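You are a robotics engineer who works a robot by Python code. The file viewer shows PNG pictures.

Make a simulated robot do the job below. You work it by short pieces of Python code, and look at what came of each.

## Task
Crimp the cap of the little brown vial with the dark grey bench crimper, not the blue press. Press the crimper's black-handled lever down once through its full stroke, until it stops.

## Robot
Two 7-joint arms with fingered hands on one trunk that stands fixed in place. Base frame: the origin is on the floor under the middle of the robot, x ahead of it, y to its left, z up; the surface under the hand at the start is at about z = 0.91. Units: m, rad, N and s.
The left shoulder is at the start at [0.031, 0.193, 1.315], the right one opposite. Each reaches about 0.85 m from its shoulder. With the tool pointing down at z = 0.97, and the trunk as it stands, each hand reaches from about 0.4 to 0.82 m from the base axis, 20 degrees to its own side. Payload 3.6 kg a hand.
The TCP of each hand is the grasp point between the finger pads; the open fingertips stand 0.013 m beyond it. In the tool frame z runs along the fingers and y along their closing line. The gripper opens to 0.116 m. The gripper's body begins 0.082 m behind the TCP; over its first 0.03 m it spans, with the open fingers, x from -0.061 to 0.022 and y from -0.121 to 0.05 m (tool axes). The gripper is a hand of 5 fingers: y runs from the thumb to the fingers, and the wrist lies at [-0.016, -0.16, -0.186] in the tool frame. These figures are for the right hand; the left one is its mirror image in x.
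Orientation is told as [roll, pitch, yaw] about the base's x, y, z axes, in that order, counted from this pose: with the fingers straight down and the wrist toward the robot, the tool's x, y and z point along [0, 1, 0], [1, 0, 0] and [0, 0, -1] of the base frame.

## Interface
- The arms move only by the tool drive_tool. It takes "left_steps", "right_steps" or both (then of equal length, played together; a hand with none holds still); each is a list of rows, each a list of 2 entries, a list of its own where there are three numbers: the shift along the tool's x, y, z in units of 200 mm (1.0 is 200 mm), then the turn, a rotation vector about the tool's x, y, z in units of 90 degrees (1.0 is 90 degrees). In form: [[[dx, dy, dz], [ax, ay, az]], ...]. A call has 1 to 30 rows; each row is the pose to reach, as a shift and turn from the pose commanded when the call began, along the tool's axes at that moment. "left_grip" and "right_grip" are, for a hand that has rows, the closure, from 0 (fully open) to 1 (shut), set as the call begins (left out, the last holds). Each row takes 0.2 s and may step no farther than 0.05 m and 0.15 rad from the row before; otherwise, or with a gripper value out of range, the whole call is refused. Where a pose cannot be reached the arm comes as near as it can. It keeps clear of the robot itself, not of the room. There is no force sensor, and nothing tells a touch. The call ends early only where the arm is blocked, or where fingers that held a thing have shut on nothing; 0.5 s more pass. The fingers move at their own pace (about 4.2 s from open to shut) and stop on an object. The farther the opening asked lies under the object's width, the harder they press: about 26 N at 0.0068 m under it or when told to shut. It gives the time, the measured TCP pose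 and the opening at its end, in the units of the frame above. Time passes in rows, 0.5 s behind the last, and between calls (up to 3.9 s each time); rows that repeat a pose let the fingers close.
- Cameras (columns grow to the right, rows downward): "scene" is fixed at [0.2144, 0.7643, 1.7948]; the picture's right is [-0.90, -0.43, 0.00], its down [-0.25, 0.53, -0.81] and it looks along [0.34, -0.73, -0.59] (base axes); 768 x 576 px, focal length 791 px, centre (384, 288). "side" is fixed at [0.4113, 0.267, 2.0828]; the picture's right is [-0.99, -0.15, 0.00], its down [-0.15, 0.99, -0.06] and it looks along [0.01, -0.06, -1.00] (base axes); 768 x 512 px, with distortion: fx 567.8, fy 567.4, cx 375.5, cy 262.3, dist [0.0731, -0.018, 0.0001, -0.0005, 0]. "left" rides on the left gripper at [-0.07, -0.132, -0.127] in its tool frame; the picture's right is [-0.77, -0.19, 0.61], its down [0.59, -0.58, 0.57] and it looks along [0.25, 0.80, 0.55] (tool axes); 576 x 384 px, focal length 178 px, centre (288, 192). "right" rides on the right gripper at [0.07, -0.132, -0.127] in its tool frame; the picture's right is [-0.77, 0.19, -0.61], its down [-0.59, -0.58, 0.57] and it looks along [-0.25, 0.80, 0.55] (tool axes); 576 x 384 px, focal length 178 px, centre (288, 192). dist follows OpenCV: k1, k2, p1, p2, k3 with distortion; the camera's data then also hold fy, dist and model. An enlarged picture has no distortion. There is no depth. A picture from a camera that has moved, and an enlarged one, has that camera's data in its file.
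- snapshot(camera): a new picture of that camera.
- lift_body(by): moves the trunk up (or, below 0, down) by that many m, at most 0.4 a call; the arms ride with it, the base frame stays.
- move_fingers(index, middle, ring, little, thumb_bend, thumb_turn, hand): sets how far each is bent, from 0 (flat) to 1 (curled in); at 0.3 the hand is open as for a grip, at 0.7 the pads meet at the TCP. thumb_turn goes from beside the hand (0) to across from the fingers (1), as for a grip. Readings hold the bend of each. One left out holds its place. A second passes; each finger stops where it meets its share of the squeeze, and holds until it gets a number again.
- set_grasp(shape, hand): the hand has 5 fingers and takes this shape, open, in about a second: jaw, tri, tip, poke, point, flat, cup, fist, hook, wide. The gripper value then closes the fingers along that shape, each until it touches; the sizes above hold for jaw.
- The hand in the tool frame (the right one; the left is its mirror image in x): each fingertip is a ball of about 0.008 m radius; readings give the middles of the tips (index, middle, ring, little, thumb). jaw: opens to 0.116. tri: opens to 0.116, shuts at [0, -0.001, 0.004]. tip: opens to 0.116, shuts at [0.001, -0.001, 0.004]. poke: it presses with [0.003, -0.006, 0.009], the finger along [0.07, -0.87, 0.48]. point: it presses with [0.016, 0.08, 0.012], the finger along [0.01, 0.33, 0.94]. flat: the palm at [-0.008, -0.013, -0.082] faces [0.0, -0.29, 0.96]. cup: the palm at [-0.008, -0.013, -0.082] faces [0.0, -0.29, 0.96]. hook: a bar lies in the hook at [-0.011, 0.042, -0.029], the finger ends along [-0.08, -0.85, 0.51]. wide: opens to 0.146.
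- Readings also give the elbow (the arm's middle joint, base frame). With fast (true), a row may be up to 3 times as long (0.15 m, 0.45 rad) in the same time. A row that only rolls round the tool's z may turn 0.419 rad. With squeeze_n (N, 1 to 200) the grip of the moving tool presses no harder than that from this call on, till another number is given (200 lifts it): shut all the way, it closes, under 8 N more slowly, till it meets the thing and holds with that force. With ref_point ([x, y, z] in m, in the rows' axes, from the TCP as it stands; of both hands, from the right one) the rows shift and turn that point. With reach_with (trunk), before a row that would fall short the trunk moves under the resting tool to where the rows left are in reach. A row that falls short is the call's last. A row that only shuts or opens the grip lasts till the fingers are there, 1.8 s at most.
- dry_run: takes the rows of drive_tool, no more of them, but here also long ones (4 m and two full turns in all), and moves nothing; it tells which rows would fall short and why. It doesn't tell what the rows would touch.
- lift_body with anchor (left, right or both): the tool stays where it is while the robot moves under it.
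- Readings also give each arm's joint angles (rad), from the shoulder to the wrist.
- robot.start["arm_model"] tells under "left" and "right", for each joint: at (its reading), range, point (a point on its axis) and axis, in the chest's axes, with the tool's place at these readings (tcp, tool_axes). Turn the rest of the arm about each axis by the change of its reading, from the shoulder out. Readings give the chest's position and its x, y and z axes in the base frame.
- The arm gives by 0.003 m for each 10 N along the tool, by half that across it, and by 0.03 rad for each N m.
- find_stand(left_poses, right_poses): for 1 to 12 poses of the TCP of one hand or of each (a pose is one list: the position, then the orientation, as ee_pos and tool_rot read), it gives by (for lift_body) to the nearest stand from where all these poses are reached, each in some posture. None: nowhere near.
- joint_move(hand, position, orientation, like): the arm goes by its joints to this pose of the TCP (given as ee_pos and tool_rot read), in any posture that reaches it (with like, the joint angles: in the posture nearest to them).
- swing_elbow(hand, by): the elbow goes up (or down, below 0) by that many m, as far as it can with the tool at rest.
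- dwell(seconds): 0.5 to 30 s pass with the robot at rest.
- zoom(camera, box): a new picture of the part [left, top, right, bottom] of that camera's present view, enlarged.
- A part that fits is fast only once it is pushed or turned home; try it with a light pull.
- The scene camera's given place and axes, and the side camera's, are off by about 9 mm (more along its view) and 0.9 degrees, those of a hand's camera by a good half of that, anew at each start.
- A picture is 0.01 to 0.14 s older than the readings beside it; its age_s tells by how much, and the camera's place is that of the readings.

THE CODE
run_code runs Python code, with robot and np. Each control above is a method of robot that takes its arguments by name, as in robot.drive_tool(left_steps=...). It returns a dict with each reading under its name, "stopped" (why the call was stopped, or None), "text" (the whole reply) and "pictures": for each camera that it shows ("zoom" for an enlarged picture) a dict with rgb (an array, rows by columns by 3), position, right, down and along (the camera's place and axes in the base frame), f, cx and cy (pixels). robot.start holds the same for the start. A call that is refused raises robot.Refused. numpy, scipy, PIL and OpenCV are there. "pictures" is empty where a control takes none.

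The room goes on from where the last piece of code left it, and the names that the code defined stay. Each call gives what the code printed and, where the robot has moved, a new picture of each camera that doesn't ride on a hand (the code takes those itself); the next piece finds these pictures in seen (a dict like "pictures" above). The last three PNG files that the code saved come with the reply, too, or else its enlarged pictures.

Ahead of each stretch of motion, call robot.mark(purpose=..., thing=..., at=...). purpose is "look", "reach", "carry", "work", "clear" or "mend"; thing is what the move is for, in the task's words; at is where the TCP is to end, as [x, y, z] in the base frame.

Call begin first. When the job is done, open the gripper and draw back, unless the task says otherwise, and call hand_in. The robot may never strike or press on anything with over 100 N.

Request:
begin()

```text
The code runs in /workdir/runs/start0.
clock: 0.0
left_ee_pos: [0.3688, 0.4174, 1.3877]
left_tool_rot: [-0.001, -0.001, 0.0]
left_width: 0.116
left_shape: jaw
left_bend: [0.3, 0.3, 0.3, 0.3, 0.3, 0.98]
left_fingertips: [[-0.0085, 0.0658, 0.0056], [0.0101, 0.0658, 0.0048], [0.028, 0.0654, -0.0005], [0.0434, 0.0661, -0.0197], [-0.0001, -0.0664, 0.0042]]
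left_joint angles: [0.129, 1.564, 0.902, 1.906, 1.592, -1.735, 0.356]
left_elbow: [0.058, 0.5045, 1.3362]
right_ee_pos: [0.433, 0.0179, 1.4758]
right_tool_rot: [0.0, -0.002, 0.0]
right_width: 0.1158
right_shape: jaw
right_bend: [0.3, 0.3, 0.3, 0.3, 0.3, 0.98]
right_fingertips: [[0.009, 0.0657, 0.0048], [-0.0099, 0.0664, 0.0051], [-0.0271, 0.066, -0.0004], [-0.045, 0.0655, -0.0198], [-0.0006, -0.0669, 0.0037]]
right_joint angles: [2.061, 0.747, -0.801, 1.738, 1.358, -2.011, 1.332]
right_elbow: [0.2987, -0.2488, 1.5167]
trunk travel left (down, up): [-0.507, 0.255]
chest position: [0.009, 0.0008, 1.3147]
chest axes: [[0.9996, 0.0, -0.0277], [0.0, 1.0, -0.0003], [0.0277, 0.0003, 0.9996]]
at 0 s; pictures: scene, side
```

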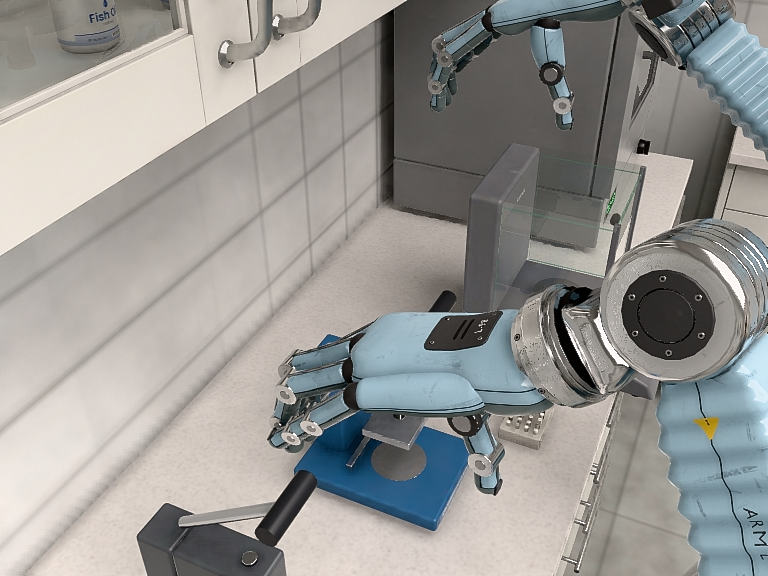

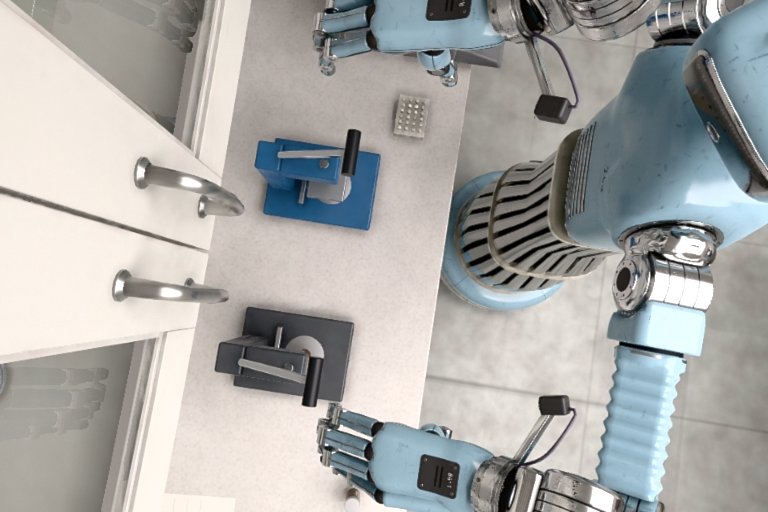

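```python
from PIL import Image
import json
print(robot.start.keys())
print(robot.start['arm_model'])
def save(p,name):
    Image.fromarray(p['rgb']).save(name)
z=robot.zoom(camera='side',box=[200,290,380,410]); p1=z['pictures']['zoom']; save(p1,'z1.png')
z=robot.zoom(camera='side',box=[290,432,410,512]); p2=z['pictures']['zoom']; save(p2,'z2.png')
z=robot.zoom(camera='scene',box=[120,426,320,576]); p3=z['pictures']['zoom']; save(p3,'z3.png')
for p in (p1,p2,p3): print({k:v for k,v in p.items() if k!='rgb'}, p['rgb'].shape)
for k,p in robot.start['pictures'].items(): print(k,{k:v for k,v in p.items() if k!='rgb'})
```

```text
dict_keys(['stopped', 'text', 'clock', 'left_ee_pos', 'left_tool_rot', 'left_width', 'left_shape', 'left_bend', 'left_fingertips', 'left_joint angles', 'left_elbow', 'right_ee_pos', 'right_tool_rot', 'right_width', 'right_shape', 'right_bend', 'right_fingertips', 'right_joint angles', 'right_elbow', 'trunk travel left (down, up)', 'chest position', 'chest axes', 'pictures', 'arm_model'])
{'left': {'at': [0.12915, 1.56329, 0.90321, 1.90607, 1.59244, -1.73416, 0.35552], 'range': [[-1.15192, 2.96706], [-0.40143, 2.56563], [-2.56563, 2.56563], [0.03491, 2.51327], [-2.86234, 2.86234], [-2.00713, 2.00713], [-3.00197, 3.00197]], 'point': [[0.0197, 0.1241, 0.0002], [0.0223, 0.1921, 0.0003], [0.026, 0.2857, -0.0001], [0.0496, 0.5034, 0.0238], [0.0994, 0.4991, 0.1065], [0.1926, 0.4318, 0.265], [0.2345, 0.4318, 0.2293]], 'axis': [[0.0001, -0.9552, -0.2958], [0.9917, -0.0381, 0.1232], [-0.039, -0.9992, 0.0048], [0.8548, -0.0358, -0.5177], [-0.4759, 0.3439, -0.8095], [-0.2255, -0.9373, -0.2656], [-0.7614, -0.0005, 0.6482]], 'slides': [False, False, False, False, False, False, False], 'tcp': [0.3579, 0.4157, 0.0832], 'tool_axes': [[-0.0001, 1.0, 0.0007], [0.9996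, 0.0001, 0.0278], [0.0278, 0.0007, -0.9996]]}, 'right': {'at': [2.06071, 0.74718, -0.80093, 1.738, 1.35734, -2.00992, 1.33238], 'range': [[-1.15192, 2.96706], [-0.40143, 2.56563], [-2.56563, 2.56563], [0.03491, 2.51327], [-2.86234, 2.86234], [-2.00713, 2.00713], [-3.00197, 3.00197]], 'point': [[0.0197, -0.125, 0.0001], [0.0375, -0.1843, 0.0283], [0.1119, -0.2113, 0.0782], [0.2841, -0.2495, 0.2103], [0.2896, -0.1727, 0.2687], [0.2533, -0.0005, 0.3546], [0.2952, -0.0005, 0.319]], 'axis': [[-0.0001, -0.9554, 0.2952], [0.4707, -0.2605, -0.843], [0.7955, -0.2878, 0.5332], [-0.6035, -0.4544, 0.6552], [-0.1853, 0.8791, 0.4391], [0.63, -0.2366, 0.7397], [0.7614, 0.0006, -0.6483]], 'slides': [False, False, False, False, False, False, False], 'tcp': [0.4185, 0.0158, 0.1728], 'tool_axes': [[-0.0002, 1.0, 0.0007], [0.9996, 0.0001, 0.0277], [0.0277, 0.0007, -0.9996]]}}
{'position': array([0.4113, 0.267 , 2.0828]), 'right': array([-0.9882, -0.1533,  0.    ]), 'down': array([-0.153 ,  0.9864, -0.0605]), 'along': array([ 0.0093, -0.0598, -0.9982]), 'f': 2430.6, 'cx': 747.1, 'cy': -117.9, 'age_s': 0.018} (512, 768, 3)
{'position': array([0.4113, 0.267 , 2.0828]), 'right': array([-0.9882, -0.1533,  0.    ]), 'down': array([-0.153 ,  0.9864, -0.0605]), 'along': array([ 0.0093, -0.0598, -0.9982]), 'f': 3660.8, 'cx': 546.7, 'cy': -1082.1, 'age_s': 0.018} (512, 768, 3)
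{'position': array([0.2144, 0.7643, 1.7948]), 'right': array([-0.9045, -0.4265,  0.    ]), 'down': array([-0.2515,  0.5333, -0.8077]), 'along': array([ 0.3444, -0.7305, -0.5896]), 'f': 3038.5, 'cx': 1013.8, 'cy': -529.9, 'age_s': 0.034} (576, 768, 3)
scene {'position': array([0.2144, 0.7643, 1.7948]), 'right': array([-0.9045, -0.4265,  0.    ]), 'down': array([-0.2515,  0.5333, -0.8077]), 'along': array([ 0.3444, -0.7305, -0.5896]), 'f': 791.3, 'cx': 384.0, 'cy': 288.0, 'age_s': 0.034}
right {'position': array([0.2987, 0.0876, 1.6038]), 'right': array([ 0.1887, -0.769 ,  0.6108]), 'down': array([-0.5777, -0.5899, -0.5643]), 'along': array([ 0.7942, -0.2462, -0.5555]), 'f': 177.9, 'cx': 288.0, 'cy': 192.0, 'age_s': 0.046}
left {'position': array([0.2367, 0.3484, 1.5144]), 'right': array([-0.1865, -0.769 , -0.6114]), 'down': array([-0.5757,  0.5899, -0.5663]), 'along': array([ 0.7961,  0.2464, -0.5527]), 'f': 177.9, 'cx': 288.0, 'cy': 192.0, 'age_s': 0.043}
side {'position': array([0.4113, 0.267 , 2.0828]), 'right': array([-0.9882, -0.1533,  0.    ]), 'down': array([-0.153 ,  0.9864, -0.0605]), 'along': array([ 0.0093, -0.0598, -0.9982]), 'f': 567.8, 'cx': 375.5, 'cy': 262.3, 'fy': 567.4, 'dist': array([ 0.0731, -0.018 ,  0.0001, -0.0005,  0.    ]), 'model': 'radial', 'age_s': 0.018}
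at 0 s; pictures: z1.png, z2.png, z3.png
```

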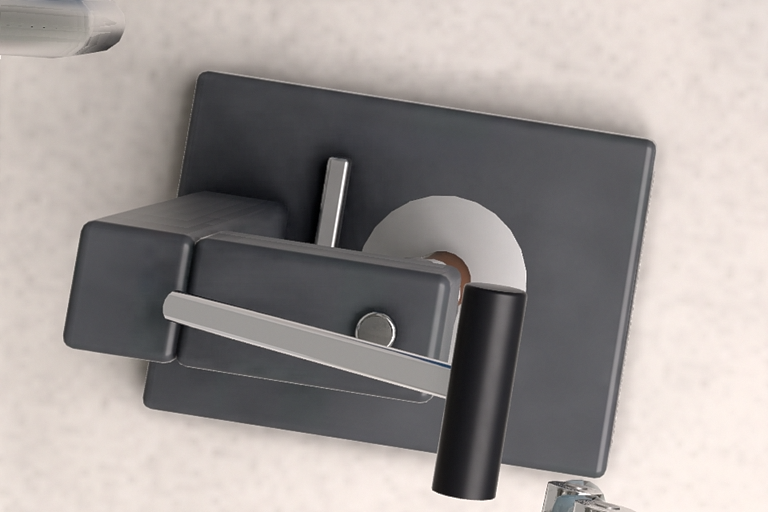

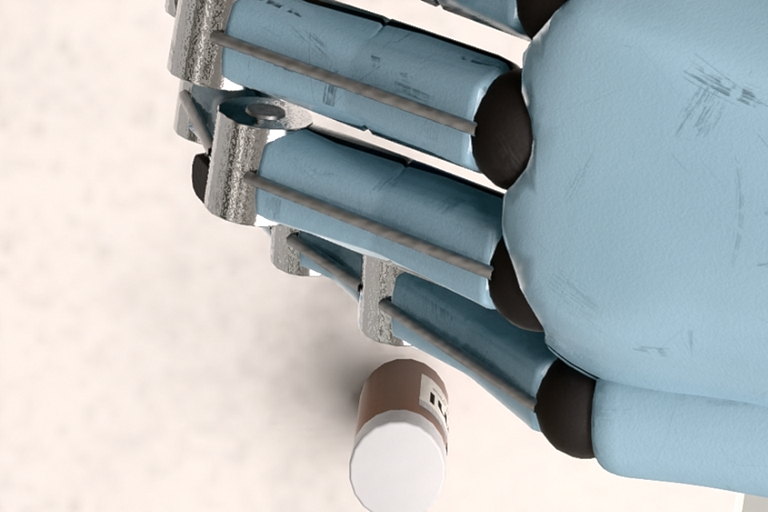

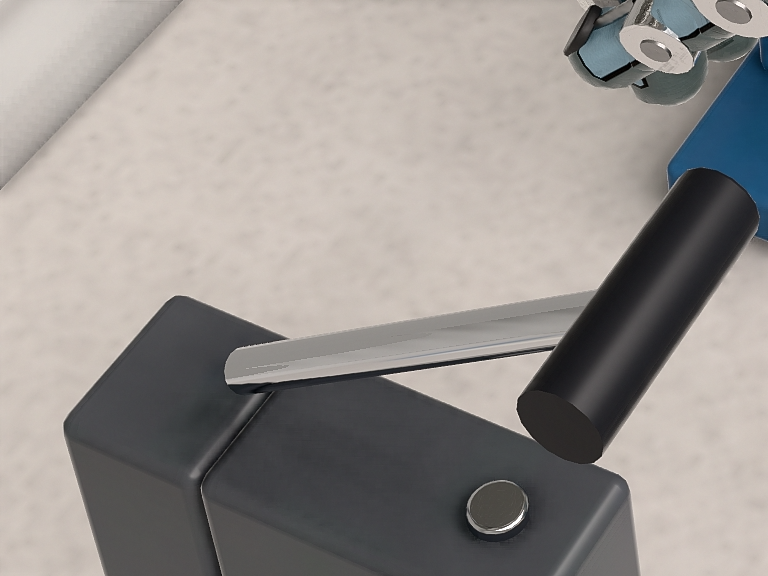

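```python
L0=robot.snapshot(camera='left')['pictures']['left']; R0=robot.snapshot(camera='right')['pictures']['right']
Image.fromarray(L0['rgb']).resize((1152,768),Image.LANCZOS).save('l0.png')
Image.fromarray(R0['rgb']).resize((1152,768),Image.LANCZOS).save('r0.png')
```

```text
at 0 s; pictures: l0.png, r0.png
```

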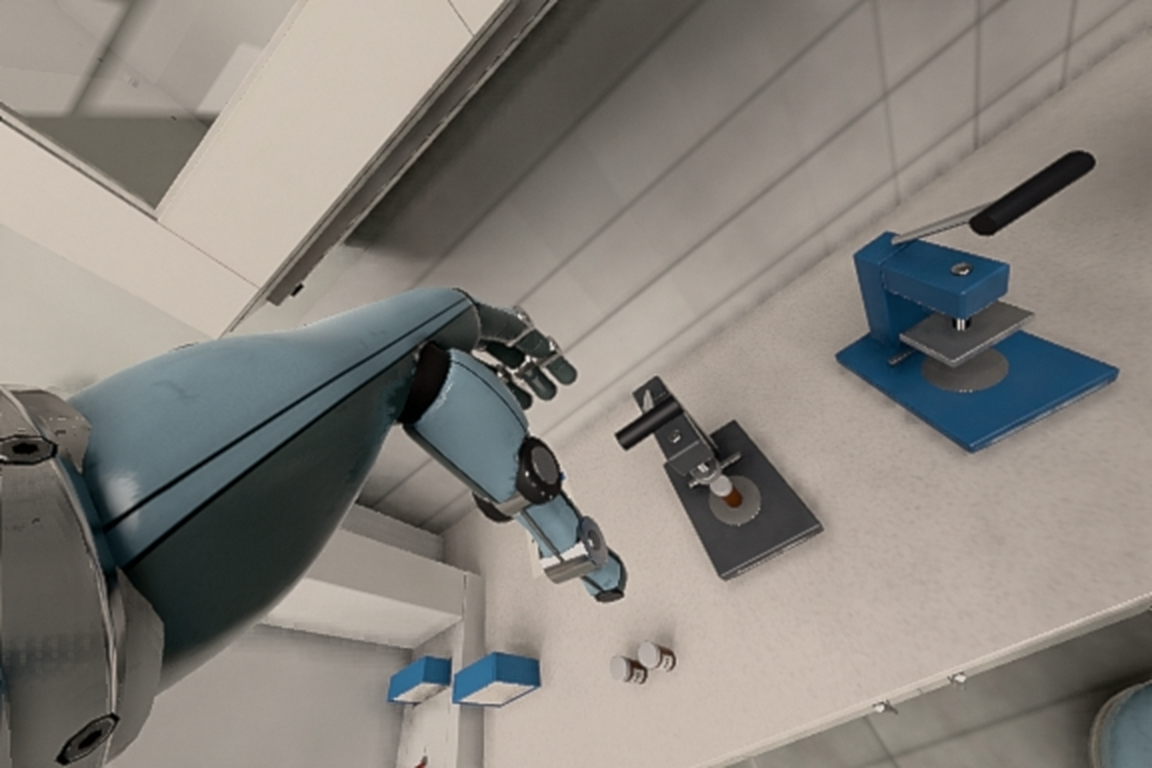

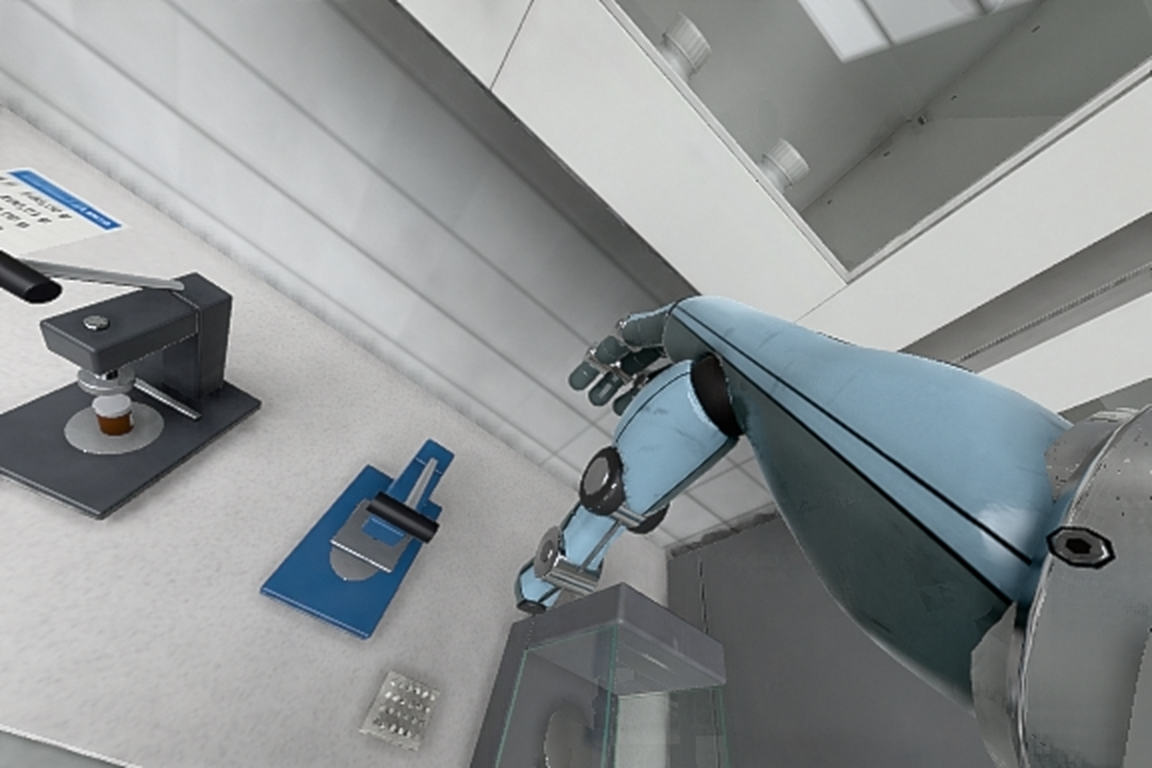

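```python
pl=robot.zoom(camera='left',box=[295,175,425,300])['pictures']['zoom']; save(pl,'z1.png')
pr=robot.zoom(camera='right',box=[0,110,150,270])['pictures']['zoom']; save(pr,'z2.png')
ps=robot.zoom(camera='right',box=[0,70,90,140])['pictures']['zoom']; save(ps,'z3.png')
for p in (pl,pr,ps): print({k:v for k,v in p.items() if k!='rgb'}, p['rgb'].shape)
```

```text
{'position': array([0.2367, 0.3484, 1.5144]), 'right': array([-0.1865, -0.769 , -0.6114]), 'down': array([-0.5757,  0.5899, -0.5663]), 'along': array([ 0.7961,  0.2464, -0.5527]), 'f': 546.5, 'cx': 66.8, 'cy': 52.2, 'age_s': 0.043} (384, 576, 3)
{'position': array([0.2987, 0.0876, 1.6038]), 'right': array([ 0.1887, -0.769 ,  0.6108]), 'down': array([-0.5777, -0.5899, -0.5643]), 'along': array([ 0.7942, -0.2462, -0.5555]), 'f': 426.9, 'cx': 691.2, 'cy': 196.8, 'age_s': 0.046} (384, 576, 3)
{'position': array([0.2987, 0.0876, 1.6038]), 'right': array([ 0.1887, -0.769 ,  0.6108]), 'down': array([-0.5777, -0.5899, -0.5643]), 'along': array([ 0.7942, -0.2462, -0.5555]), 'f': 975.8, 'cx': 1579.9, 'cy': 669.3, 'age_s': 0.046} (384, 576, 3)
at 0 s; pictures: z1.png, z2.png, z3.png
```

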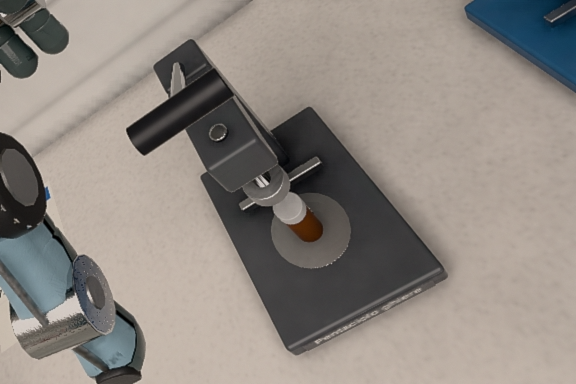

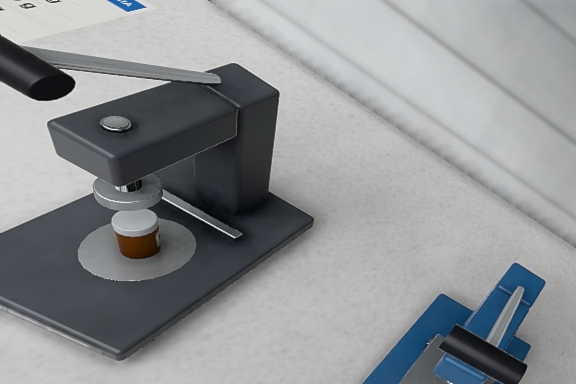

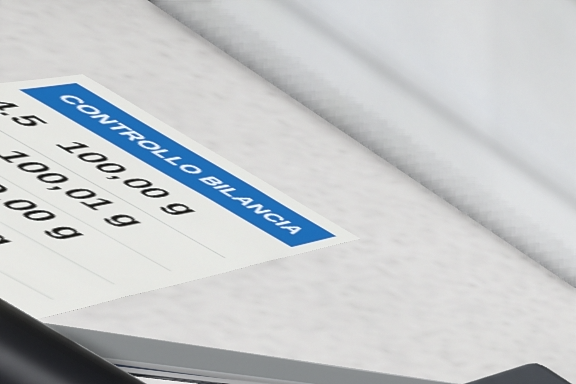

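```python
def ray(p,u,v):
    d=p['along']+p['right']*(u-p['cx'])/p['f']+p['down']*(v-p['cy'])/p['f']
    return np.array(p['position']),d/np.linalg.norm(d)
def proj(p,X):
    d=np.array(X)-p['position']; z=d@p['along']
    return np.array([p['cx']+p['f']*(d@p['right'])/z,p['cy']+p['f']*(d@p['down'])/z])
def tri(obs):
    A=np.zeros((3,3));b=np.zeros(3)
    rs=[ray(*o) for o in obs]
    for o,d in rs:
        M=np.eye(3)-np.outer(d,d);A+=M;b+=M@o
    X=np.linalg.solve(A,b)
    return X,[np.linalg.norm(np.cross(X-o,d)) for o,d in rs]
obs={
'A':[(p1,203,72),(pl,311,107),(pr,314,220)],
'B':[(p1,655,141),(pl,445,270),(pr,121,356)],
'C':[(p1,604,477),(pl,291,349)],
'D':[(p1,143,405),(pl,201,176)],
'ram':[(p1,375,329),(p3,497,505),(pl,218,131),(pr,116,122)],
'colFR':[(p1,84,222),(p3,178,294),(pl,192,39),(pr,279,92)],
'colFL':[(p1,63,346),(p3,64,428),(pl,153,66),(pr,234,63)],
'headNR':[(p1,450,274),(p3,627,479),(pl,264,139),(pr,111,156)],
'headNL':[(p1,432,400),(pl,213,170),(pr,48,122)],
'hL':[(p1,465,494),(p3,560,427),(pl,137,139)],
'hR':[(p1,496,289),(p3,718,203),(pl,222,85),(pr,53,87)],
'lev0':[(p1,168,305),(p3,232,368),(pl,178,65),(pr,217,78)],
'anvil':[(p1,444,278),(pl,311,230),(pr,137,249)],
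}
np.set_printoptions(precision=4,suppress=True)
for k,o in obs.items():
    X,e=tri(o);print(k,X,np.array(e))
```

```text
A [0.6573 0.3248 0.9407] [0.0029 0.0042 0.0067]
B [0.443  0.3246 0.9374] [0.0031 0.0036 0.0065]
C [0.4452 0.4792 0.9448] [0.0019 0.0019]
D [0.661  0.4803 0.9456] [0.001 0.001]
ram [0.5303 0.4038 1.148 ] [0.0044 0.007  0.0065 0.0038]
colFR [0.6479 0.3808 1.1414] [0.0044 0.0081 0.0071 0.0031]
colFL [0.6478 0.4279 1.1419] [0.0042 0.0084 0.0077 0.0031]
headNR [0.5063 0.3795 1.1422] [0.0042 0.0063 0.006  0.0047]
headNL [0.5054 0.4231 1.1492] [0.0029 0.0026 0.0046]
hL [0.4806 0.4375 1.2482] [0.0013 0.0065 0.0055]
hR [0.4791 0.3702 1.2478] [0.0044 0.0051 0.0045 0.0029]
lev0 [0.6079 0.404  1.1606] [0.0031 0.008  0.0077 0.0028]
anvil [0.5283 0.4024 0.9469] [0.0043 0.0034 0.0075]
at 0 s; pictures: none, as the robot has not moved
```

```python
b1=robot.zoom(camera='side',box=[245,85,445,235])['pictures']['zoom']; save(b1,'z1.png')
b2=robot.zoom(camera='scene',box=[260,280,580,540])['pictures']['zoom']; save(b2,'z2.png')
b3=robot.zoom(camera='left',box=[400,60,576,235])['pictures']['zoom']
b4=robot.zoom(camera='right',box=[110,210,250,384])['pictures']['zoom']
Image.fromarray(np.vstack([b3['rgb'],b4['rgb']])).save('z3.png')
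```

```text
at 0 s; pictures: z1.png, z2.png, z3.png
```

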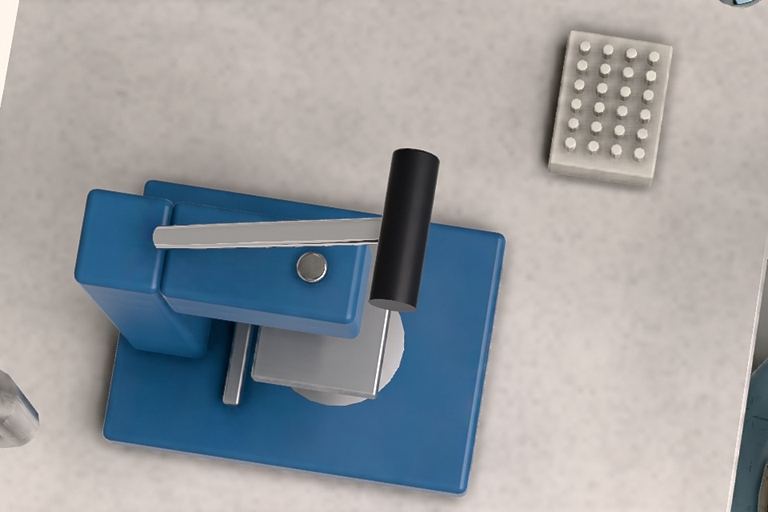

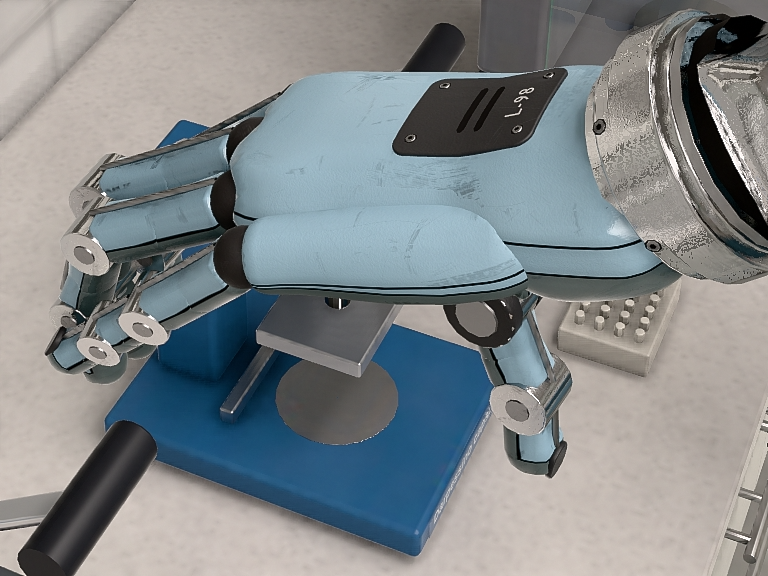

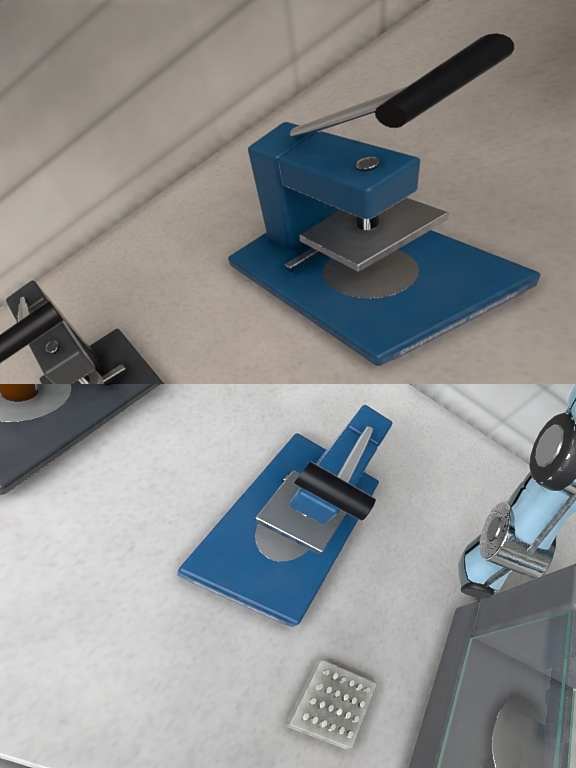

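```python
from scipy.optimize import least_squares
from scipy.spatial.transform import Rotation as Rot
cam={id(p1):0,id(b1):0,id(p3):1,id(b2):1,id(pl):2,id(b3):2,id(pr):3,id(b4):3}
obs2=dict(obs)
obs2.update({
'bC':[(b1,464,491),(b2,420,537),(b3,377,358),(b4,178,572-384)],
'bD':[(b1,104,435),(b2,105,417),(b3,229,259),(b4,297,433-384)],
'bB':[(b1,505,235),(b3,540,274),(b4,298,622-384)],
'bram':[(b1,311,267),(b3,368,162)],
'bplateNL':[(b1,377,391),(b2,360,366),(b3,358,265),(b4,257,516-384)],
'bplateFL':[(b1,252,374),(b2,256,332),(b3,300,236)],
'bcolFR':[(b1,90,190),(b2,184,119),(b3,285,122),(b4,393,421-384)],
'bcolFL':[(b1,75,280),(b3,248,148),(b4,364,404-384)],
'peg':[(b1,639,154),(b2,638,332),(b4,346,735-384)],
'peg2':[(b1,570,143),(b2,580,314),(b4,305,718-384)],
})
names=list(obs2)
X0=np.array([tri(obs2[k])[0] for k in names])
def adj(p,c):
    R=Rot.from_rotvec(c[3:]).as_matrix()
    q=dict(p);q['position']=p['position']+c[:3]
    for k in('right','down','along'):q[k]=R@p[k]
    return q
sp=np.array([.006,.006,.003,.003]); sr=np.radians([.55,.55,.35,.35])
def res(x):
    C=x[:24].reshape(4,6);X=x[24:].reshape(-1,3);r=[]
    for i in range(4): r+=list(C[i,:3]/sp[i])+list(C[i,3:]/sr[i])
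    for k,Xk in zip(names,X):
        for p,u,v in obs2[k]:
            s=2.5 if cam[id(p)]<2 else 1.3
            r+=list((proj(adj(p,C[cam[id(p)]]),Xk)-[u,v])/s)
    zs=np.array([X[names.index(k),2] for k in('A','B','C','D')]); r+=list((zs-zs.mean())/.001)
    zs2=np.array([X[names.index(k),2] for k in('bB','bC','bD')]); r+=list((zs2-zs2.mean())/.001)
    return np.array(r)
s=least_squares(res,np.r_[np.zeros(24),X0.ravel()],loss='soft_l1')
C=s.x[:24].reshape(4,6);XX=dict(zip(names,s.x[24:].reshape(-1,3)))
print(s.cost,len(s.fun));print(C)
cov=np.linalg.inv(s.jac.T@s.jac); sd=np.sqrt(np.diag(cov))[24:].reshape(-1,3)
for k,d in zip(names,sd):print(k,XX[k],d)
```

```text
113.61809758458587 183
[[-0.0005  0.0049 -0.0009 -0.0055  0.0058 -0.0036]
 [-0.0011  0.0002  0.0042 -0.0097 -0.0078 -0.0032]
 [-0.0013 -0.0009  0.0017  0.0001  0.0071  0.0008]
 [ 0.0019 -0.0001 -0.003   0.0034 -0.0047 -0.001 ]]
A [0.6517 0.3232 0.9461] [0.0058 0.0038 0.0089]
B [0.4392 0.323  0.9458] [0.0044 0.0035 0.0089]
C [0.439  0.4776 0.9461] [0.0045 0.0044 0.0089]
D [0.6538 0.4782 0.946 ] [0.0059 0.0044 0.0089]
ram [0.5267 0.4    1.1567] [0.004  0.0032 0.0056]
colFR [0.6428 0.377  1.1505] [0.0047 0.0033 0.006 ]
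colFL [0.643  0.4237 1.1502] [0.0048 0.0034 0.006 ]
headNR [0.5029 0.3768 1.1518] [0.0039 0.0032 0.0057]
headNL [0.5028 0.4215 1.1512] [0.004  0.0034 0.0059]
hL [0.4763 0.4345 1.2566] [0.0035 0.003  0.0047]
hR [0.4766 0.3663 1.2552] [0.0034 0.0029 0.0047]
lev0 [0.6039 0.4004 1.1683] [0.0044 0.0032 0.0057]
anvil [0.5237 0.4004 0.953 ] [0.005  0.0039 0.0093]
bC [0.4381 0.1336 0.9488] [0.0044 0.0038 0.0088]
bD [0.6509 0.1327 0.949 ] [0.0058 0.004  0.0088]
bB [ 0.4383 -0.0199  0.9491] [0.0045 0.0049 0.0088]
bram [0.525  0.0561 1.1288] [0.0044 0.0041 0.007 ]
bplateNL [0.4921 0.0988 1.0362] [0.0045 0.0038 0.0079]
bplateFL [0.5595 0.0985 1.0337] [0.0049 0.004  0.0082]
bcolFR [0.6407 0.0335 1.1228] [0.0052 0.0041 0.0073]
bcolFL [0.6411 0.0791 1.1219] [0.0052 0.0038 0.0071]
peg [ 0.3709 -0.146   0.8875] [0.0053 0.0176 0.02  ]
peg2 [ 0.404  -0.0794  0.9509] [0.0053 0.006  0.011 ]
at 0 s; pictures: none, as the robot has not moved
```

```python
obs2['peg']=[(b1,639,154),(b2,638,332),(b4,305,718-384)]
obs2['peg2']=[(b1,570,143),(b2,580,314),(b4,327,671-384)]
X0=np.array([tri(obs2[k])[0] for k in names])
s=least_squares(res,np.r_[np.zeros(24),X0.ravel()],loss='soft_l1')
C=s.x[:24].reshape(4,6);XX=dict(zip(names,s.x[24:].reshape(-1,3)))
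print(s.cost,len(s.fun));print(C)
cov=np.linalg.inv(s.jac.T@s.jac); sd=np.sqrt(np.diag(cov))[24:].reshape(-1,3)
for k,d in zip(names,sd):print(k,XX[k],d)
R00=np.array([[0,1,0],[1,0,0],[0,0,-1.]]).T
def toolR(rpy): return Rot.from_euler('xyz',rpy).as_matrix()@R00
st=robot.start
tipsL=np.array(st['left_ee_pos'])+np.array(st['left_fingertips'])@toolR(st['left_tool_rot']).T
tipsR=np.array(st['right_ee_pos'])+np.array(st['right_fingertips'])@toolR(st['right_tool_rot']).T
import cv2
def overlay(p,c,pts,name,r=.008):
    im=p['rgb'].copy();q=adj(p,c)
    for X in pts:
        u=proj(q,X);rad=q['f']*r/((X-q['position'])@q['along'])
        cv2.circle(im,(int(round(u[0])),int(round(u[1]))),max(1,int(rad)),(255,0,0),1)
    Image.fromarray(im).save(name)
overlay(b2,C[1],tipsL,'z1.png')
b5=robot.zoom(camera='scene',box=[410,10,610,160])['pictures']['zoom'];overlay(b5,C[1],tipsR,'z2.png')
b6=robot.zoom(camera='side',box=[300,380,480,500])['pictures']['zoom'];overlay(b6,C[0],tipsL,'a.png')
b7=robot.zoom(camera='side',box=[300,0,480,120])['pictures']['zoom'];overlay(b7,C[0],tipsR,'b.png')
Image.fromarray(np.vstack([np.array(Image.open('b.png')),np.array(Image.open('a.png'))])).save('z3.png')
import os;os.remove('a.png');os.remove('b.png')
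```

```text
27.966693270309566 183
[[-0.0011  0.0039  0.0005 -0.0046  0.0042 -0.0031]
 [-0.0022 -0.0006  0.0037 -0.0078 -0.0087 -0.0003]
 [-0.0007 -0.001   0.0009  0.0012  0.0082  0.0012]
 [ 0.0017  0.0003 -0.0023  0.0014 -0.0038 -0.0034]]
A [0.6544 0.3237 0.941 ] [0.0055 0.0037 0.0083]
B [0.4403 0.3235 0.9407] [0.0042 0.0034 0.0082]
C [0.4404 0.479  0.941 ] [0.0043 0.0042 0.0083]
D [0.6565 0.4798 0.941 ] [0.0056 0.0043 0.0083]
ram [0.528  0.4006 1.1544] [0.0038 0.0031 0.0052]
colFR [0.6449 0.3775 1.1477] [0.0045 0.0032 0.0056]
colFL [0.645  0.4244 1.1474] [0.0046 0.0033 0.0056]
headNR [0.5041 0.3774 1.1496] [0.0038 0.0031 0.0053]
headNL [0.5041 0.4222 1.1488] [0.0039 0.0033 0.0055]
hL [0.4772 0.435  1.2549] [0.0034 0.003  0.0043]
hR [0.4775 0.3667 1.2536] [0.0033 0.0028 0.0043]
lev0 [0.6056 0.401  1.1657] [0.0042 0.0032 0.0053]
anvil [0.5255 0.4014 0.9481] [0.0048 0.0038 0.0088]
bC [0.4393 0.133  0.9442] [0.0042 0.0037 0.0082]
bD [0.6537 0.132  0.9442] [0.0055 0.0039 0.0082]
bB [ 0.4395 -0.0214  0.9444] [0.0043 0.0047 0.0082]
bram [0.5266 0.0551 1.1254] [0.0042 0.0039 0.0065]
bplateNL [0.4938 0.098  1.032 ] [0.0042 0.0037 0.0074]
bplateFL [0.5618 0.0976 1.0294] [0.0046 0.0039 0.0076]
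bcolFR [0.6434 0.032  1.1186] [0.0049 0.004  0.0067]
bcolFL [0.6436 0.078  1.1181] [0.0049 0.0038 0.0067]
peg [ 0.3667 -0.0813  0.9467] [0.0043 0.0053 0.0099]
peg2 [ 0.4091 -0.0816  0.9462] [0.0044 0.0053 0.0099]
at 0 s; pictures: z1.png, z2.png, z3.png
```

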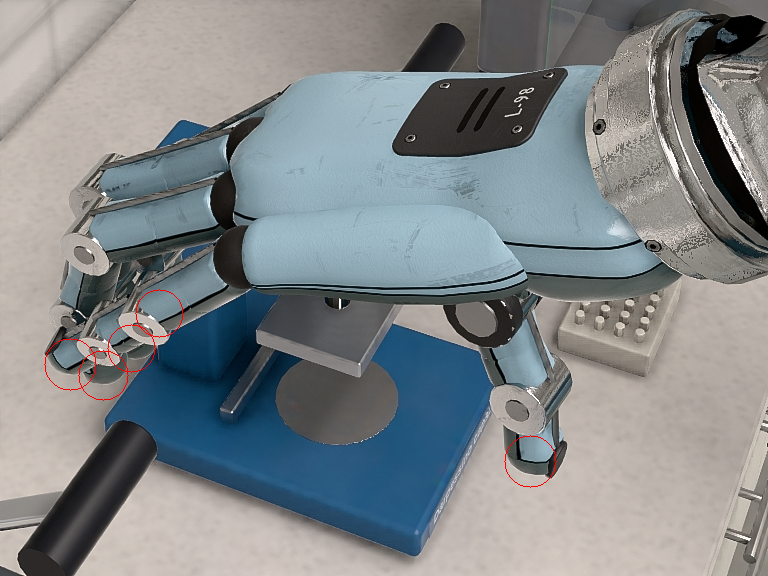

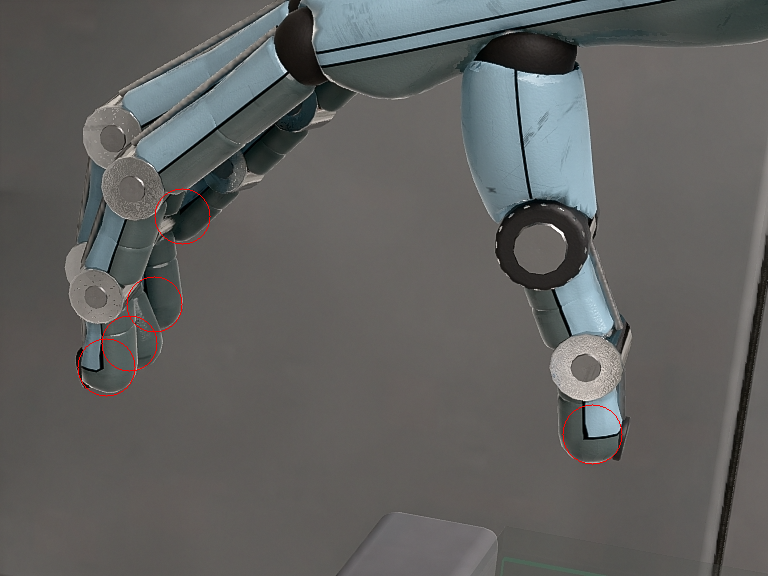

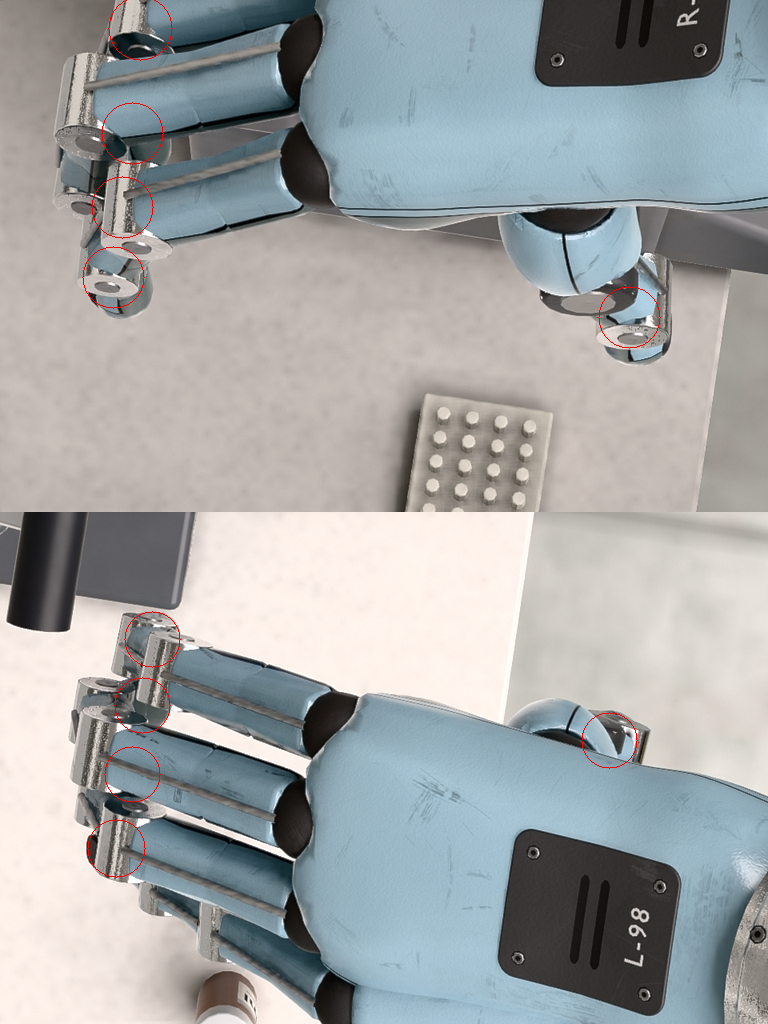

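```python
def line2d(obs):
    A=np.zeros((2,2));b=np.zeros(2)
    for p,u,v in obs:
        o,d=ray(p,u,v);o=o[[0,2]];d=d[[0,2]];d/=np.linalg.norm(d)
        M=np.eye(2)-np.outer(d,d);A+=M;b+=M@o
    return np.linalg.solve(A,b)
SC=adj(st['pictures']['scene'],C[1]);SD=adj(st['pictures']['side'],C[0])
print('cabinet lower front edge x,z',line2d([(adj(L0,C[2]),114,167),(adj(R0,C[3]),246,46),(SC,205,125),(SD,209,252)]))
# lever axis from side-on views, on plane y=0.401
def ony(p,u,v,y=.401):
    o,d=ray(p,u,v);return o+d*(y-o[1])/d[1]
q=adj(pr,C[3]);print([ony(q,*uv) for uv in[(218,79),(120,68),(50,58)]])
q=adj(p3,C[1]);print([ony(q,*uv) for uv in[(232,372),(400,346),(560,322)]])
print('blue',tri([(adj(b1,C[0]),157,237),(adj(b3,C[2]),294,131)]),tri([(adj(b1,C[0]),393,304),(adj(b3,C[2]),392,116)]))
PALM=np.array([.008,-.013,-.082])
def Rp(deg): return toolR([0,-np.radians(deg),0])
print(Rp(27), Rp(27)@np.array([0,-.29,.96]))
PIV=np.array([.605,.401,1.161]);H0=np.array([.477,.401,1.254]);RH=.011
LL=np.linalg.norm(H0-PIV);TH0=np.degrees(np.arctan2(H0[2]-PIV[2],PIV[0]-H0[0]));print(LL,TH0)
def handle(th): return PIV+LL*np.array([-np.cos(np.radians(th)),0,np.sin(np.radians(th))])
def tcp_for(th,pitch,gap=0):
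    R=Rp(pitch);n=R@np.array([0,-.29,.957])
    return handle(th)-n*(RH+gap)-R@PALM,R
def rows_from(P0,R0,poses):
    return [[list(map(float,R0.T@(P-P0)/.2)),list(map(float,Rot.from_matrix(R0.T@R).as_rotvec()/(np.pi/2)))] for P,R in poses]
cmdP=np.array(st['left_ee_pos']);cmdR=toolR(st['left_tool_rot'])
poses=[tcp_for(TH0,27,.03)]+[tcp_for(t,27) for t in(TH0,25,15,5,0,-10,-20)]
for P,R in poses:print(P)
print(robot.dry_run(left_steps=rows_from(cmdP,cmdR,poses))['text'])
```

```text
cabinet lower front edge x,z [0.5695 1.5523]
[array([0.6067, 0.401 , 1.1641]), array([0.5365, 0.401 , 1.2106]), array([0.5017, 0.401 , 1.2357])]
[array([0.6063, 0.401 , 1.1634]), array([0.549 , 0.401 , 1.2042]), array([0.5003, 0.401 , 1.2387])]
blue (array([0.6026, 0.0556, 1.139 ]), [np.float64(0.00020335152723863534), np.float64(0.00020335152723861843)]) (array([0.4763, 0.0884, 1.2232]), [np.float64(0.0002820513260647497), np.float64(0.0002820513260646273)])
[[ 0.     0.891  0.454]
 [ 1.     0.     0.   ]
 [ 0.     0.454 -0.891]] [ 0.1774  0.     -0.987 ]
0.1582182037567106 36.00074895416071
[0.5186 0.393  1.2272]
[0.5239 0.393  1.1977]
[0.5085 0.393  1.1715]
[0.499  0.393  1.1456]
[0.4943 0.393  1.1185]
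[0.4937 0.393  1.1047]
[0.4961 0.393  1.0772]
[0.5032 0.393  1.0506]
every row is in reach
left fingertips at the last pose, as now bent (base frame): [[0.564, 0.383, 1.076], [0.564, 0.402, 1.076], [0.562, 0.42, 1.081], [0.552, 0.436, 1.098], [0.445, 0.392, 1.017]]
at 0 s; pictures: scene, side
```

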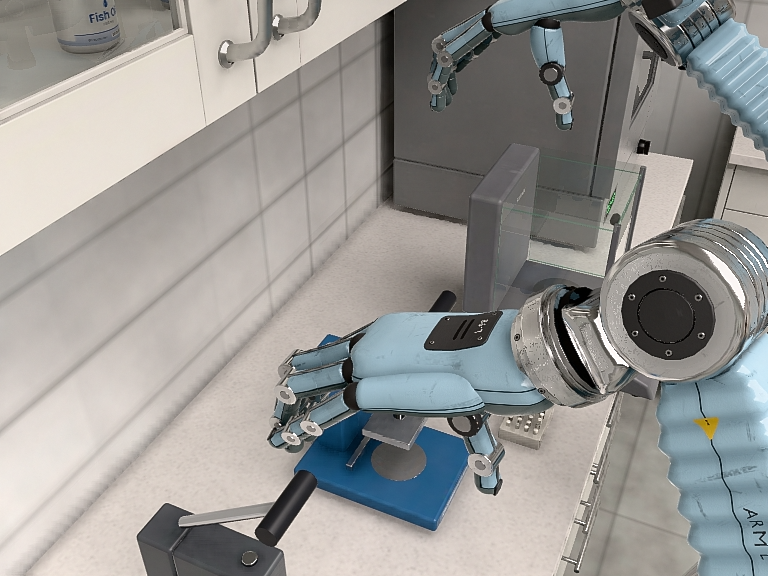

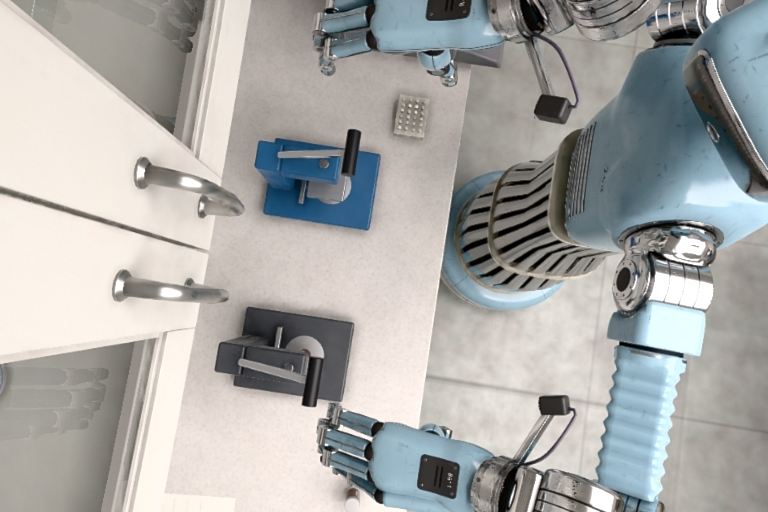

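```python
ref=robot.zoom(camera='right',box=[5,152,113,224])['pictures']['zoom']
Image.fromarray(ref['rgb']).resize((1152,768),Image.LANCZOS).save('z1.png')
P1,R1=tcp_for(TH0,27,.03)
robot.mark(purpose='reach',thing="the dark grey crimper's black-handled lever",at=[float(v) for v in P1])
r=robot.set_grasp(shape='flat',hand='left');print(r['text'])
L1=robot.snapshot(camera='left')['pictures']['left'];Image.fromarray(L1['rgb']).resize((1152,768),Image.LANCZOS).save('z2.png')
```

```text
clock: 0.9
left_ee_pos: [0.3689, 0.4174, 1.3878]
left_tool_rot: [-0.001, -0.001, 0.0]
left_width: 0.0
left_shape: flat
left_bend: [0.0, 0.01, 0.02, 0.02, 0.7, 0.06]
left_fingertips: [[-0.0131, 0.1139, -0.0337], [0.0117, 0.1259, -0.0292], [0.035, 0.1141, -0.0322], [0.0603, 0.0852, -0.0423], [-0.0505, 0.0461, -0.0589]]
left_joint angles: [0.129, 1.564, 0.902, 1.906, 1.592, -1.735, 0.356]
left_elbow: [0.058, 0.5045, 1.3362]
right_ee_pos: [0.4331, 0.0179, 1.4758]
right_tool_rot: [0.0, -0.002, 0.0]
right_width: 0.1158
right_shape: jaw
right_bend: [0.3, 0.3, 0.3, 0.3, 0.3, 0.98]
right_fingertips: [[0.009, 0.0657, 0.0048], [-0.0099, 0.0664, 0.0051], [-0.0271, 0.066, -0.0004], [-0.045, 0.0655, -0.0198], [-0.0006, -0.0669, 0.0037]]
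right_joint angles: [2.061, 0.747, -0.801, 1.738, 1.358, -2.011, 1.332]
right_elbow: [0.2987, -0.2488, 1.5167]
trunk travel left (down, up): [-0.507, 0.255]
chest position: [0.0091, 0.0008, 1.3147]
chest axes: [[0.9996, 0.0, -0.0278], [0.0, 1.0, -0.0003], [0.0278, 0.0003, 0.9996]]
at 1 s; pictures: scene, side, z1.png, z2.png
```

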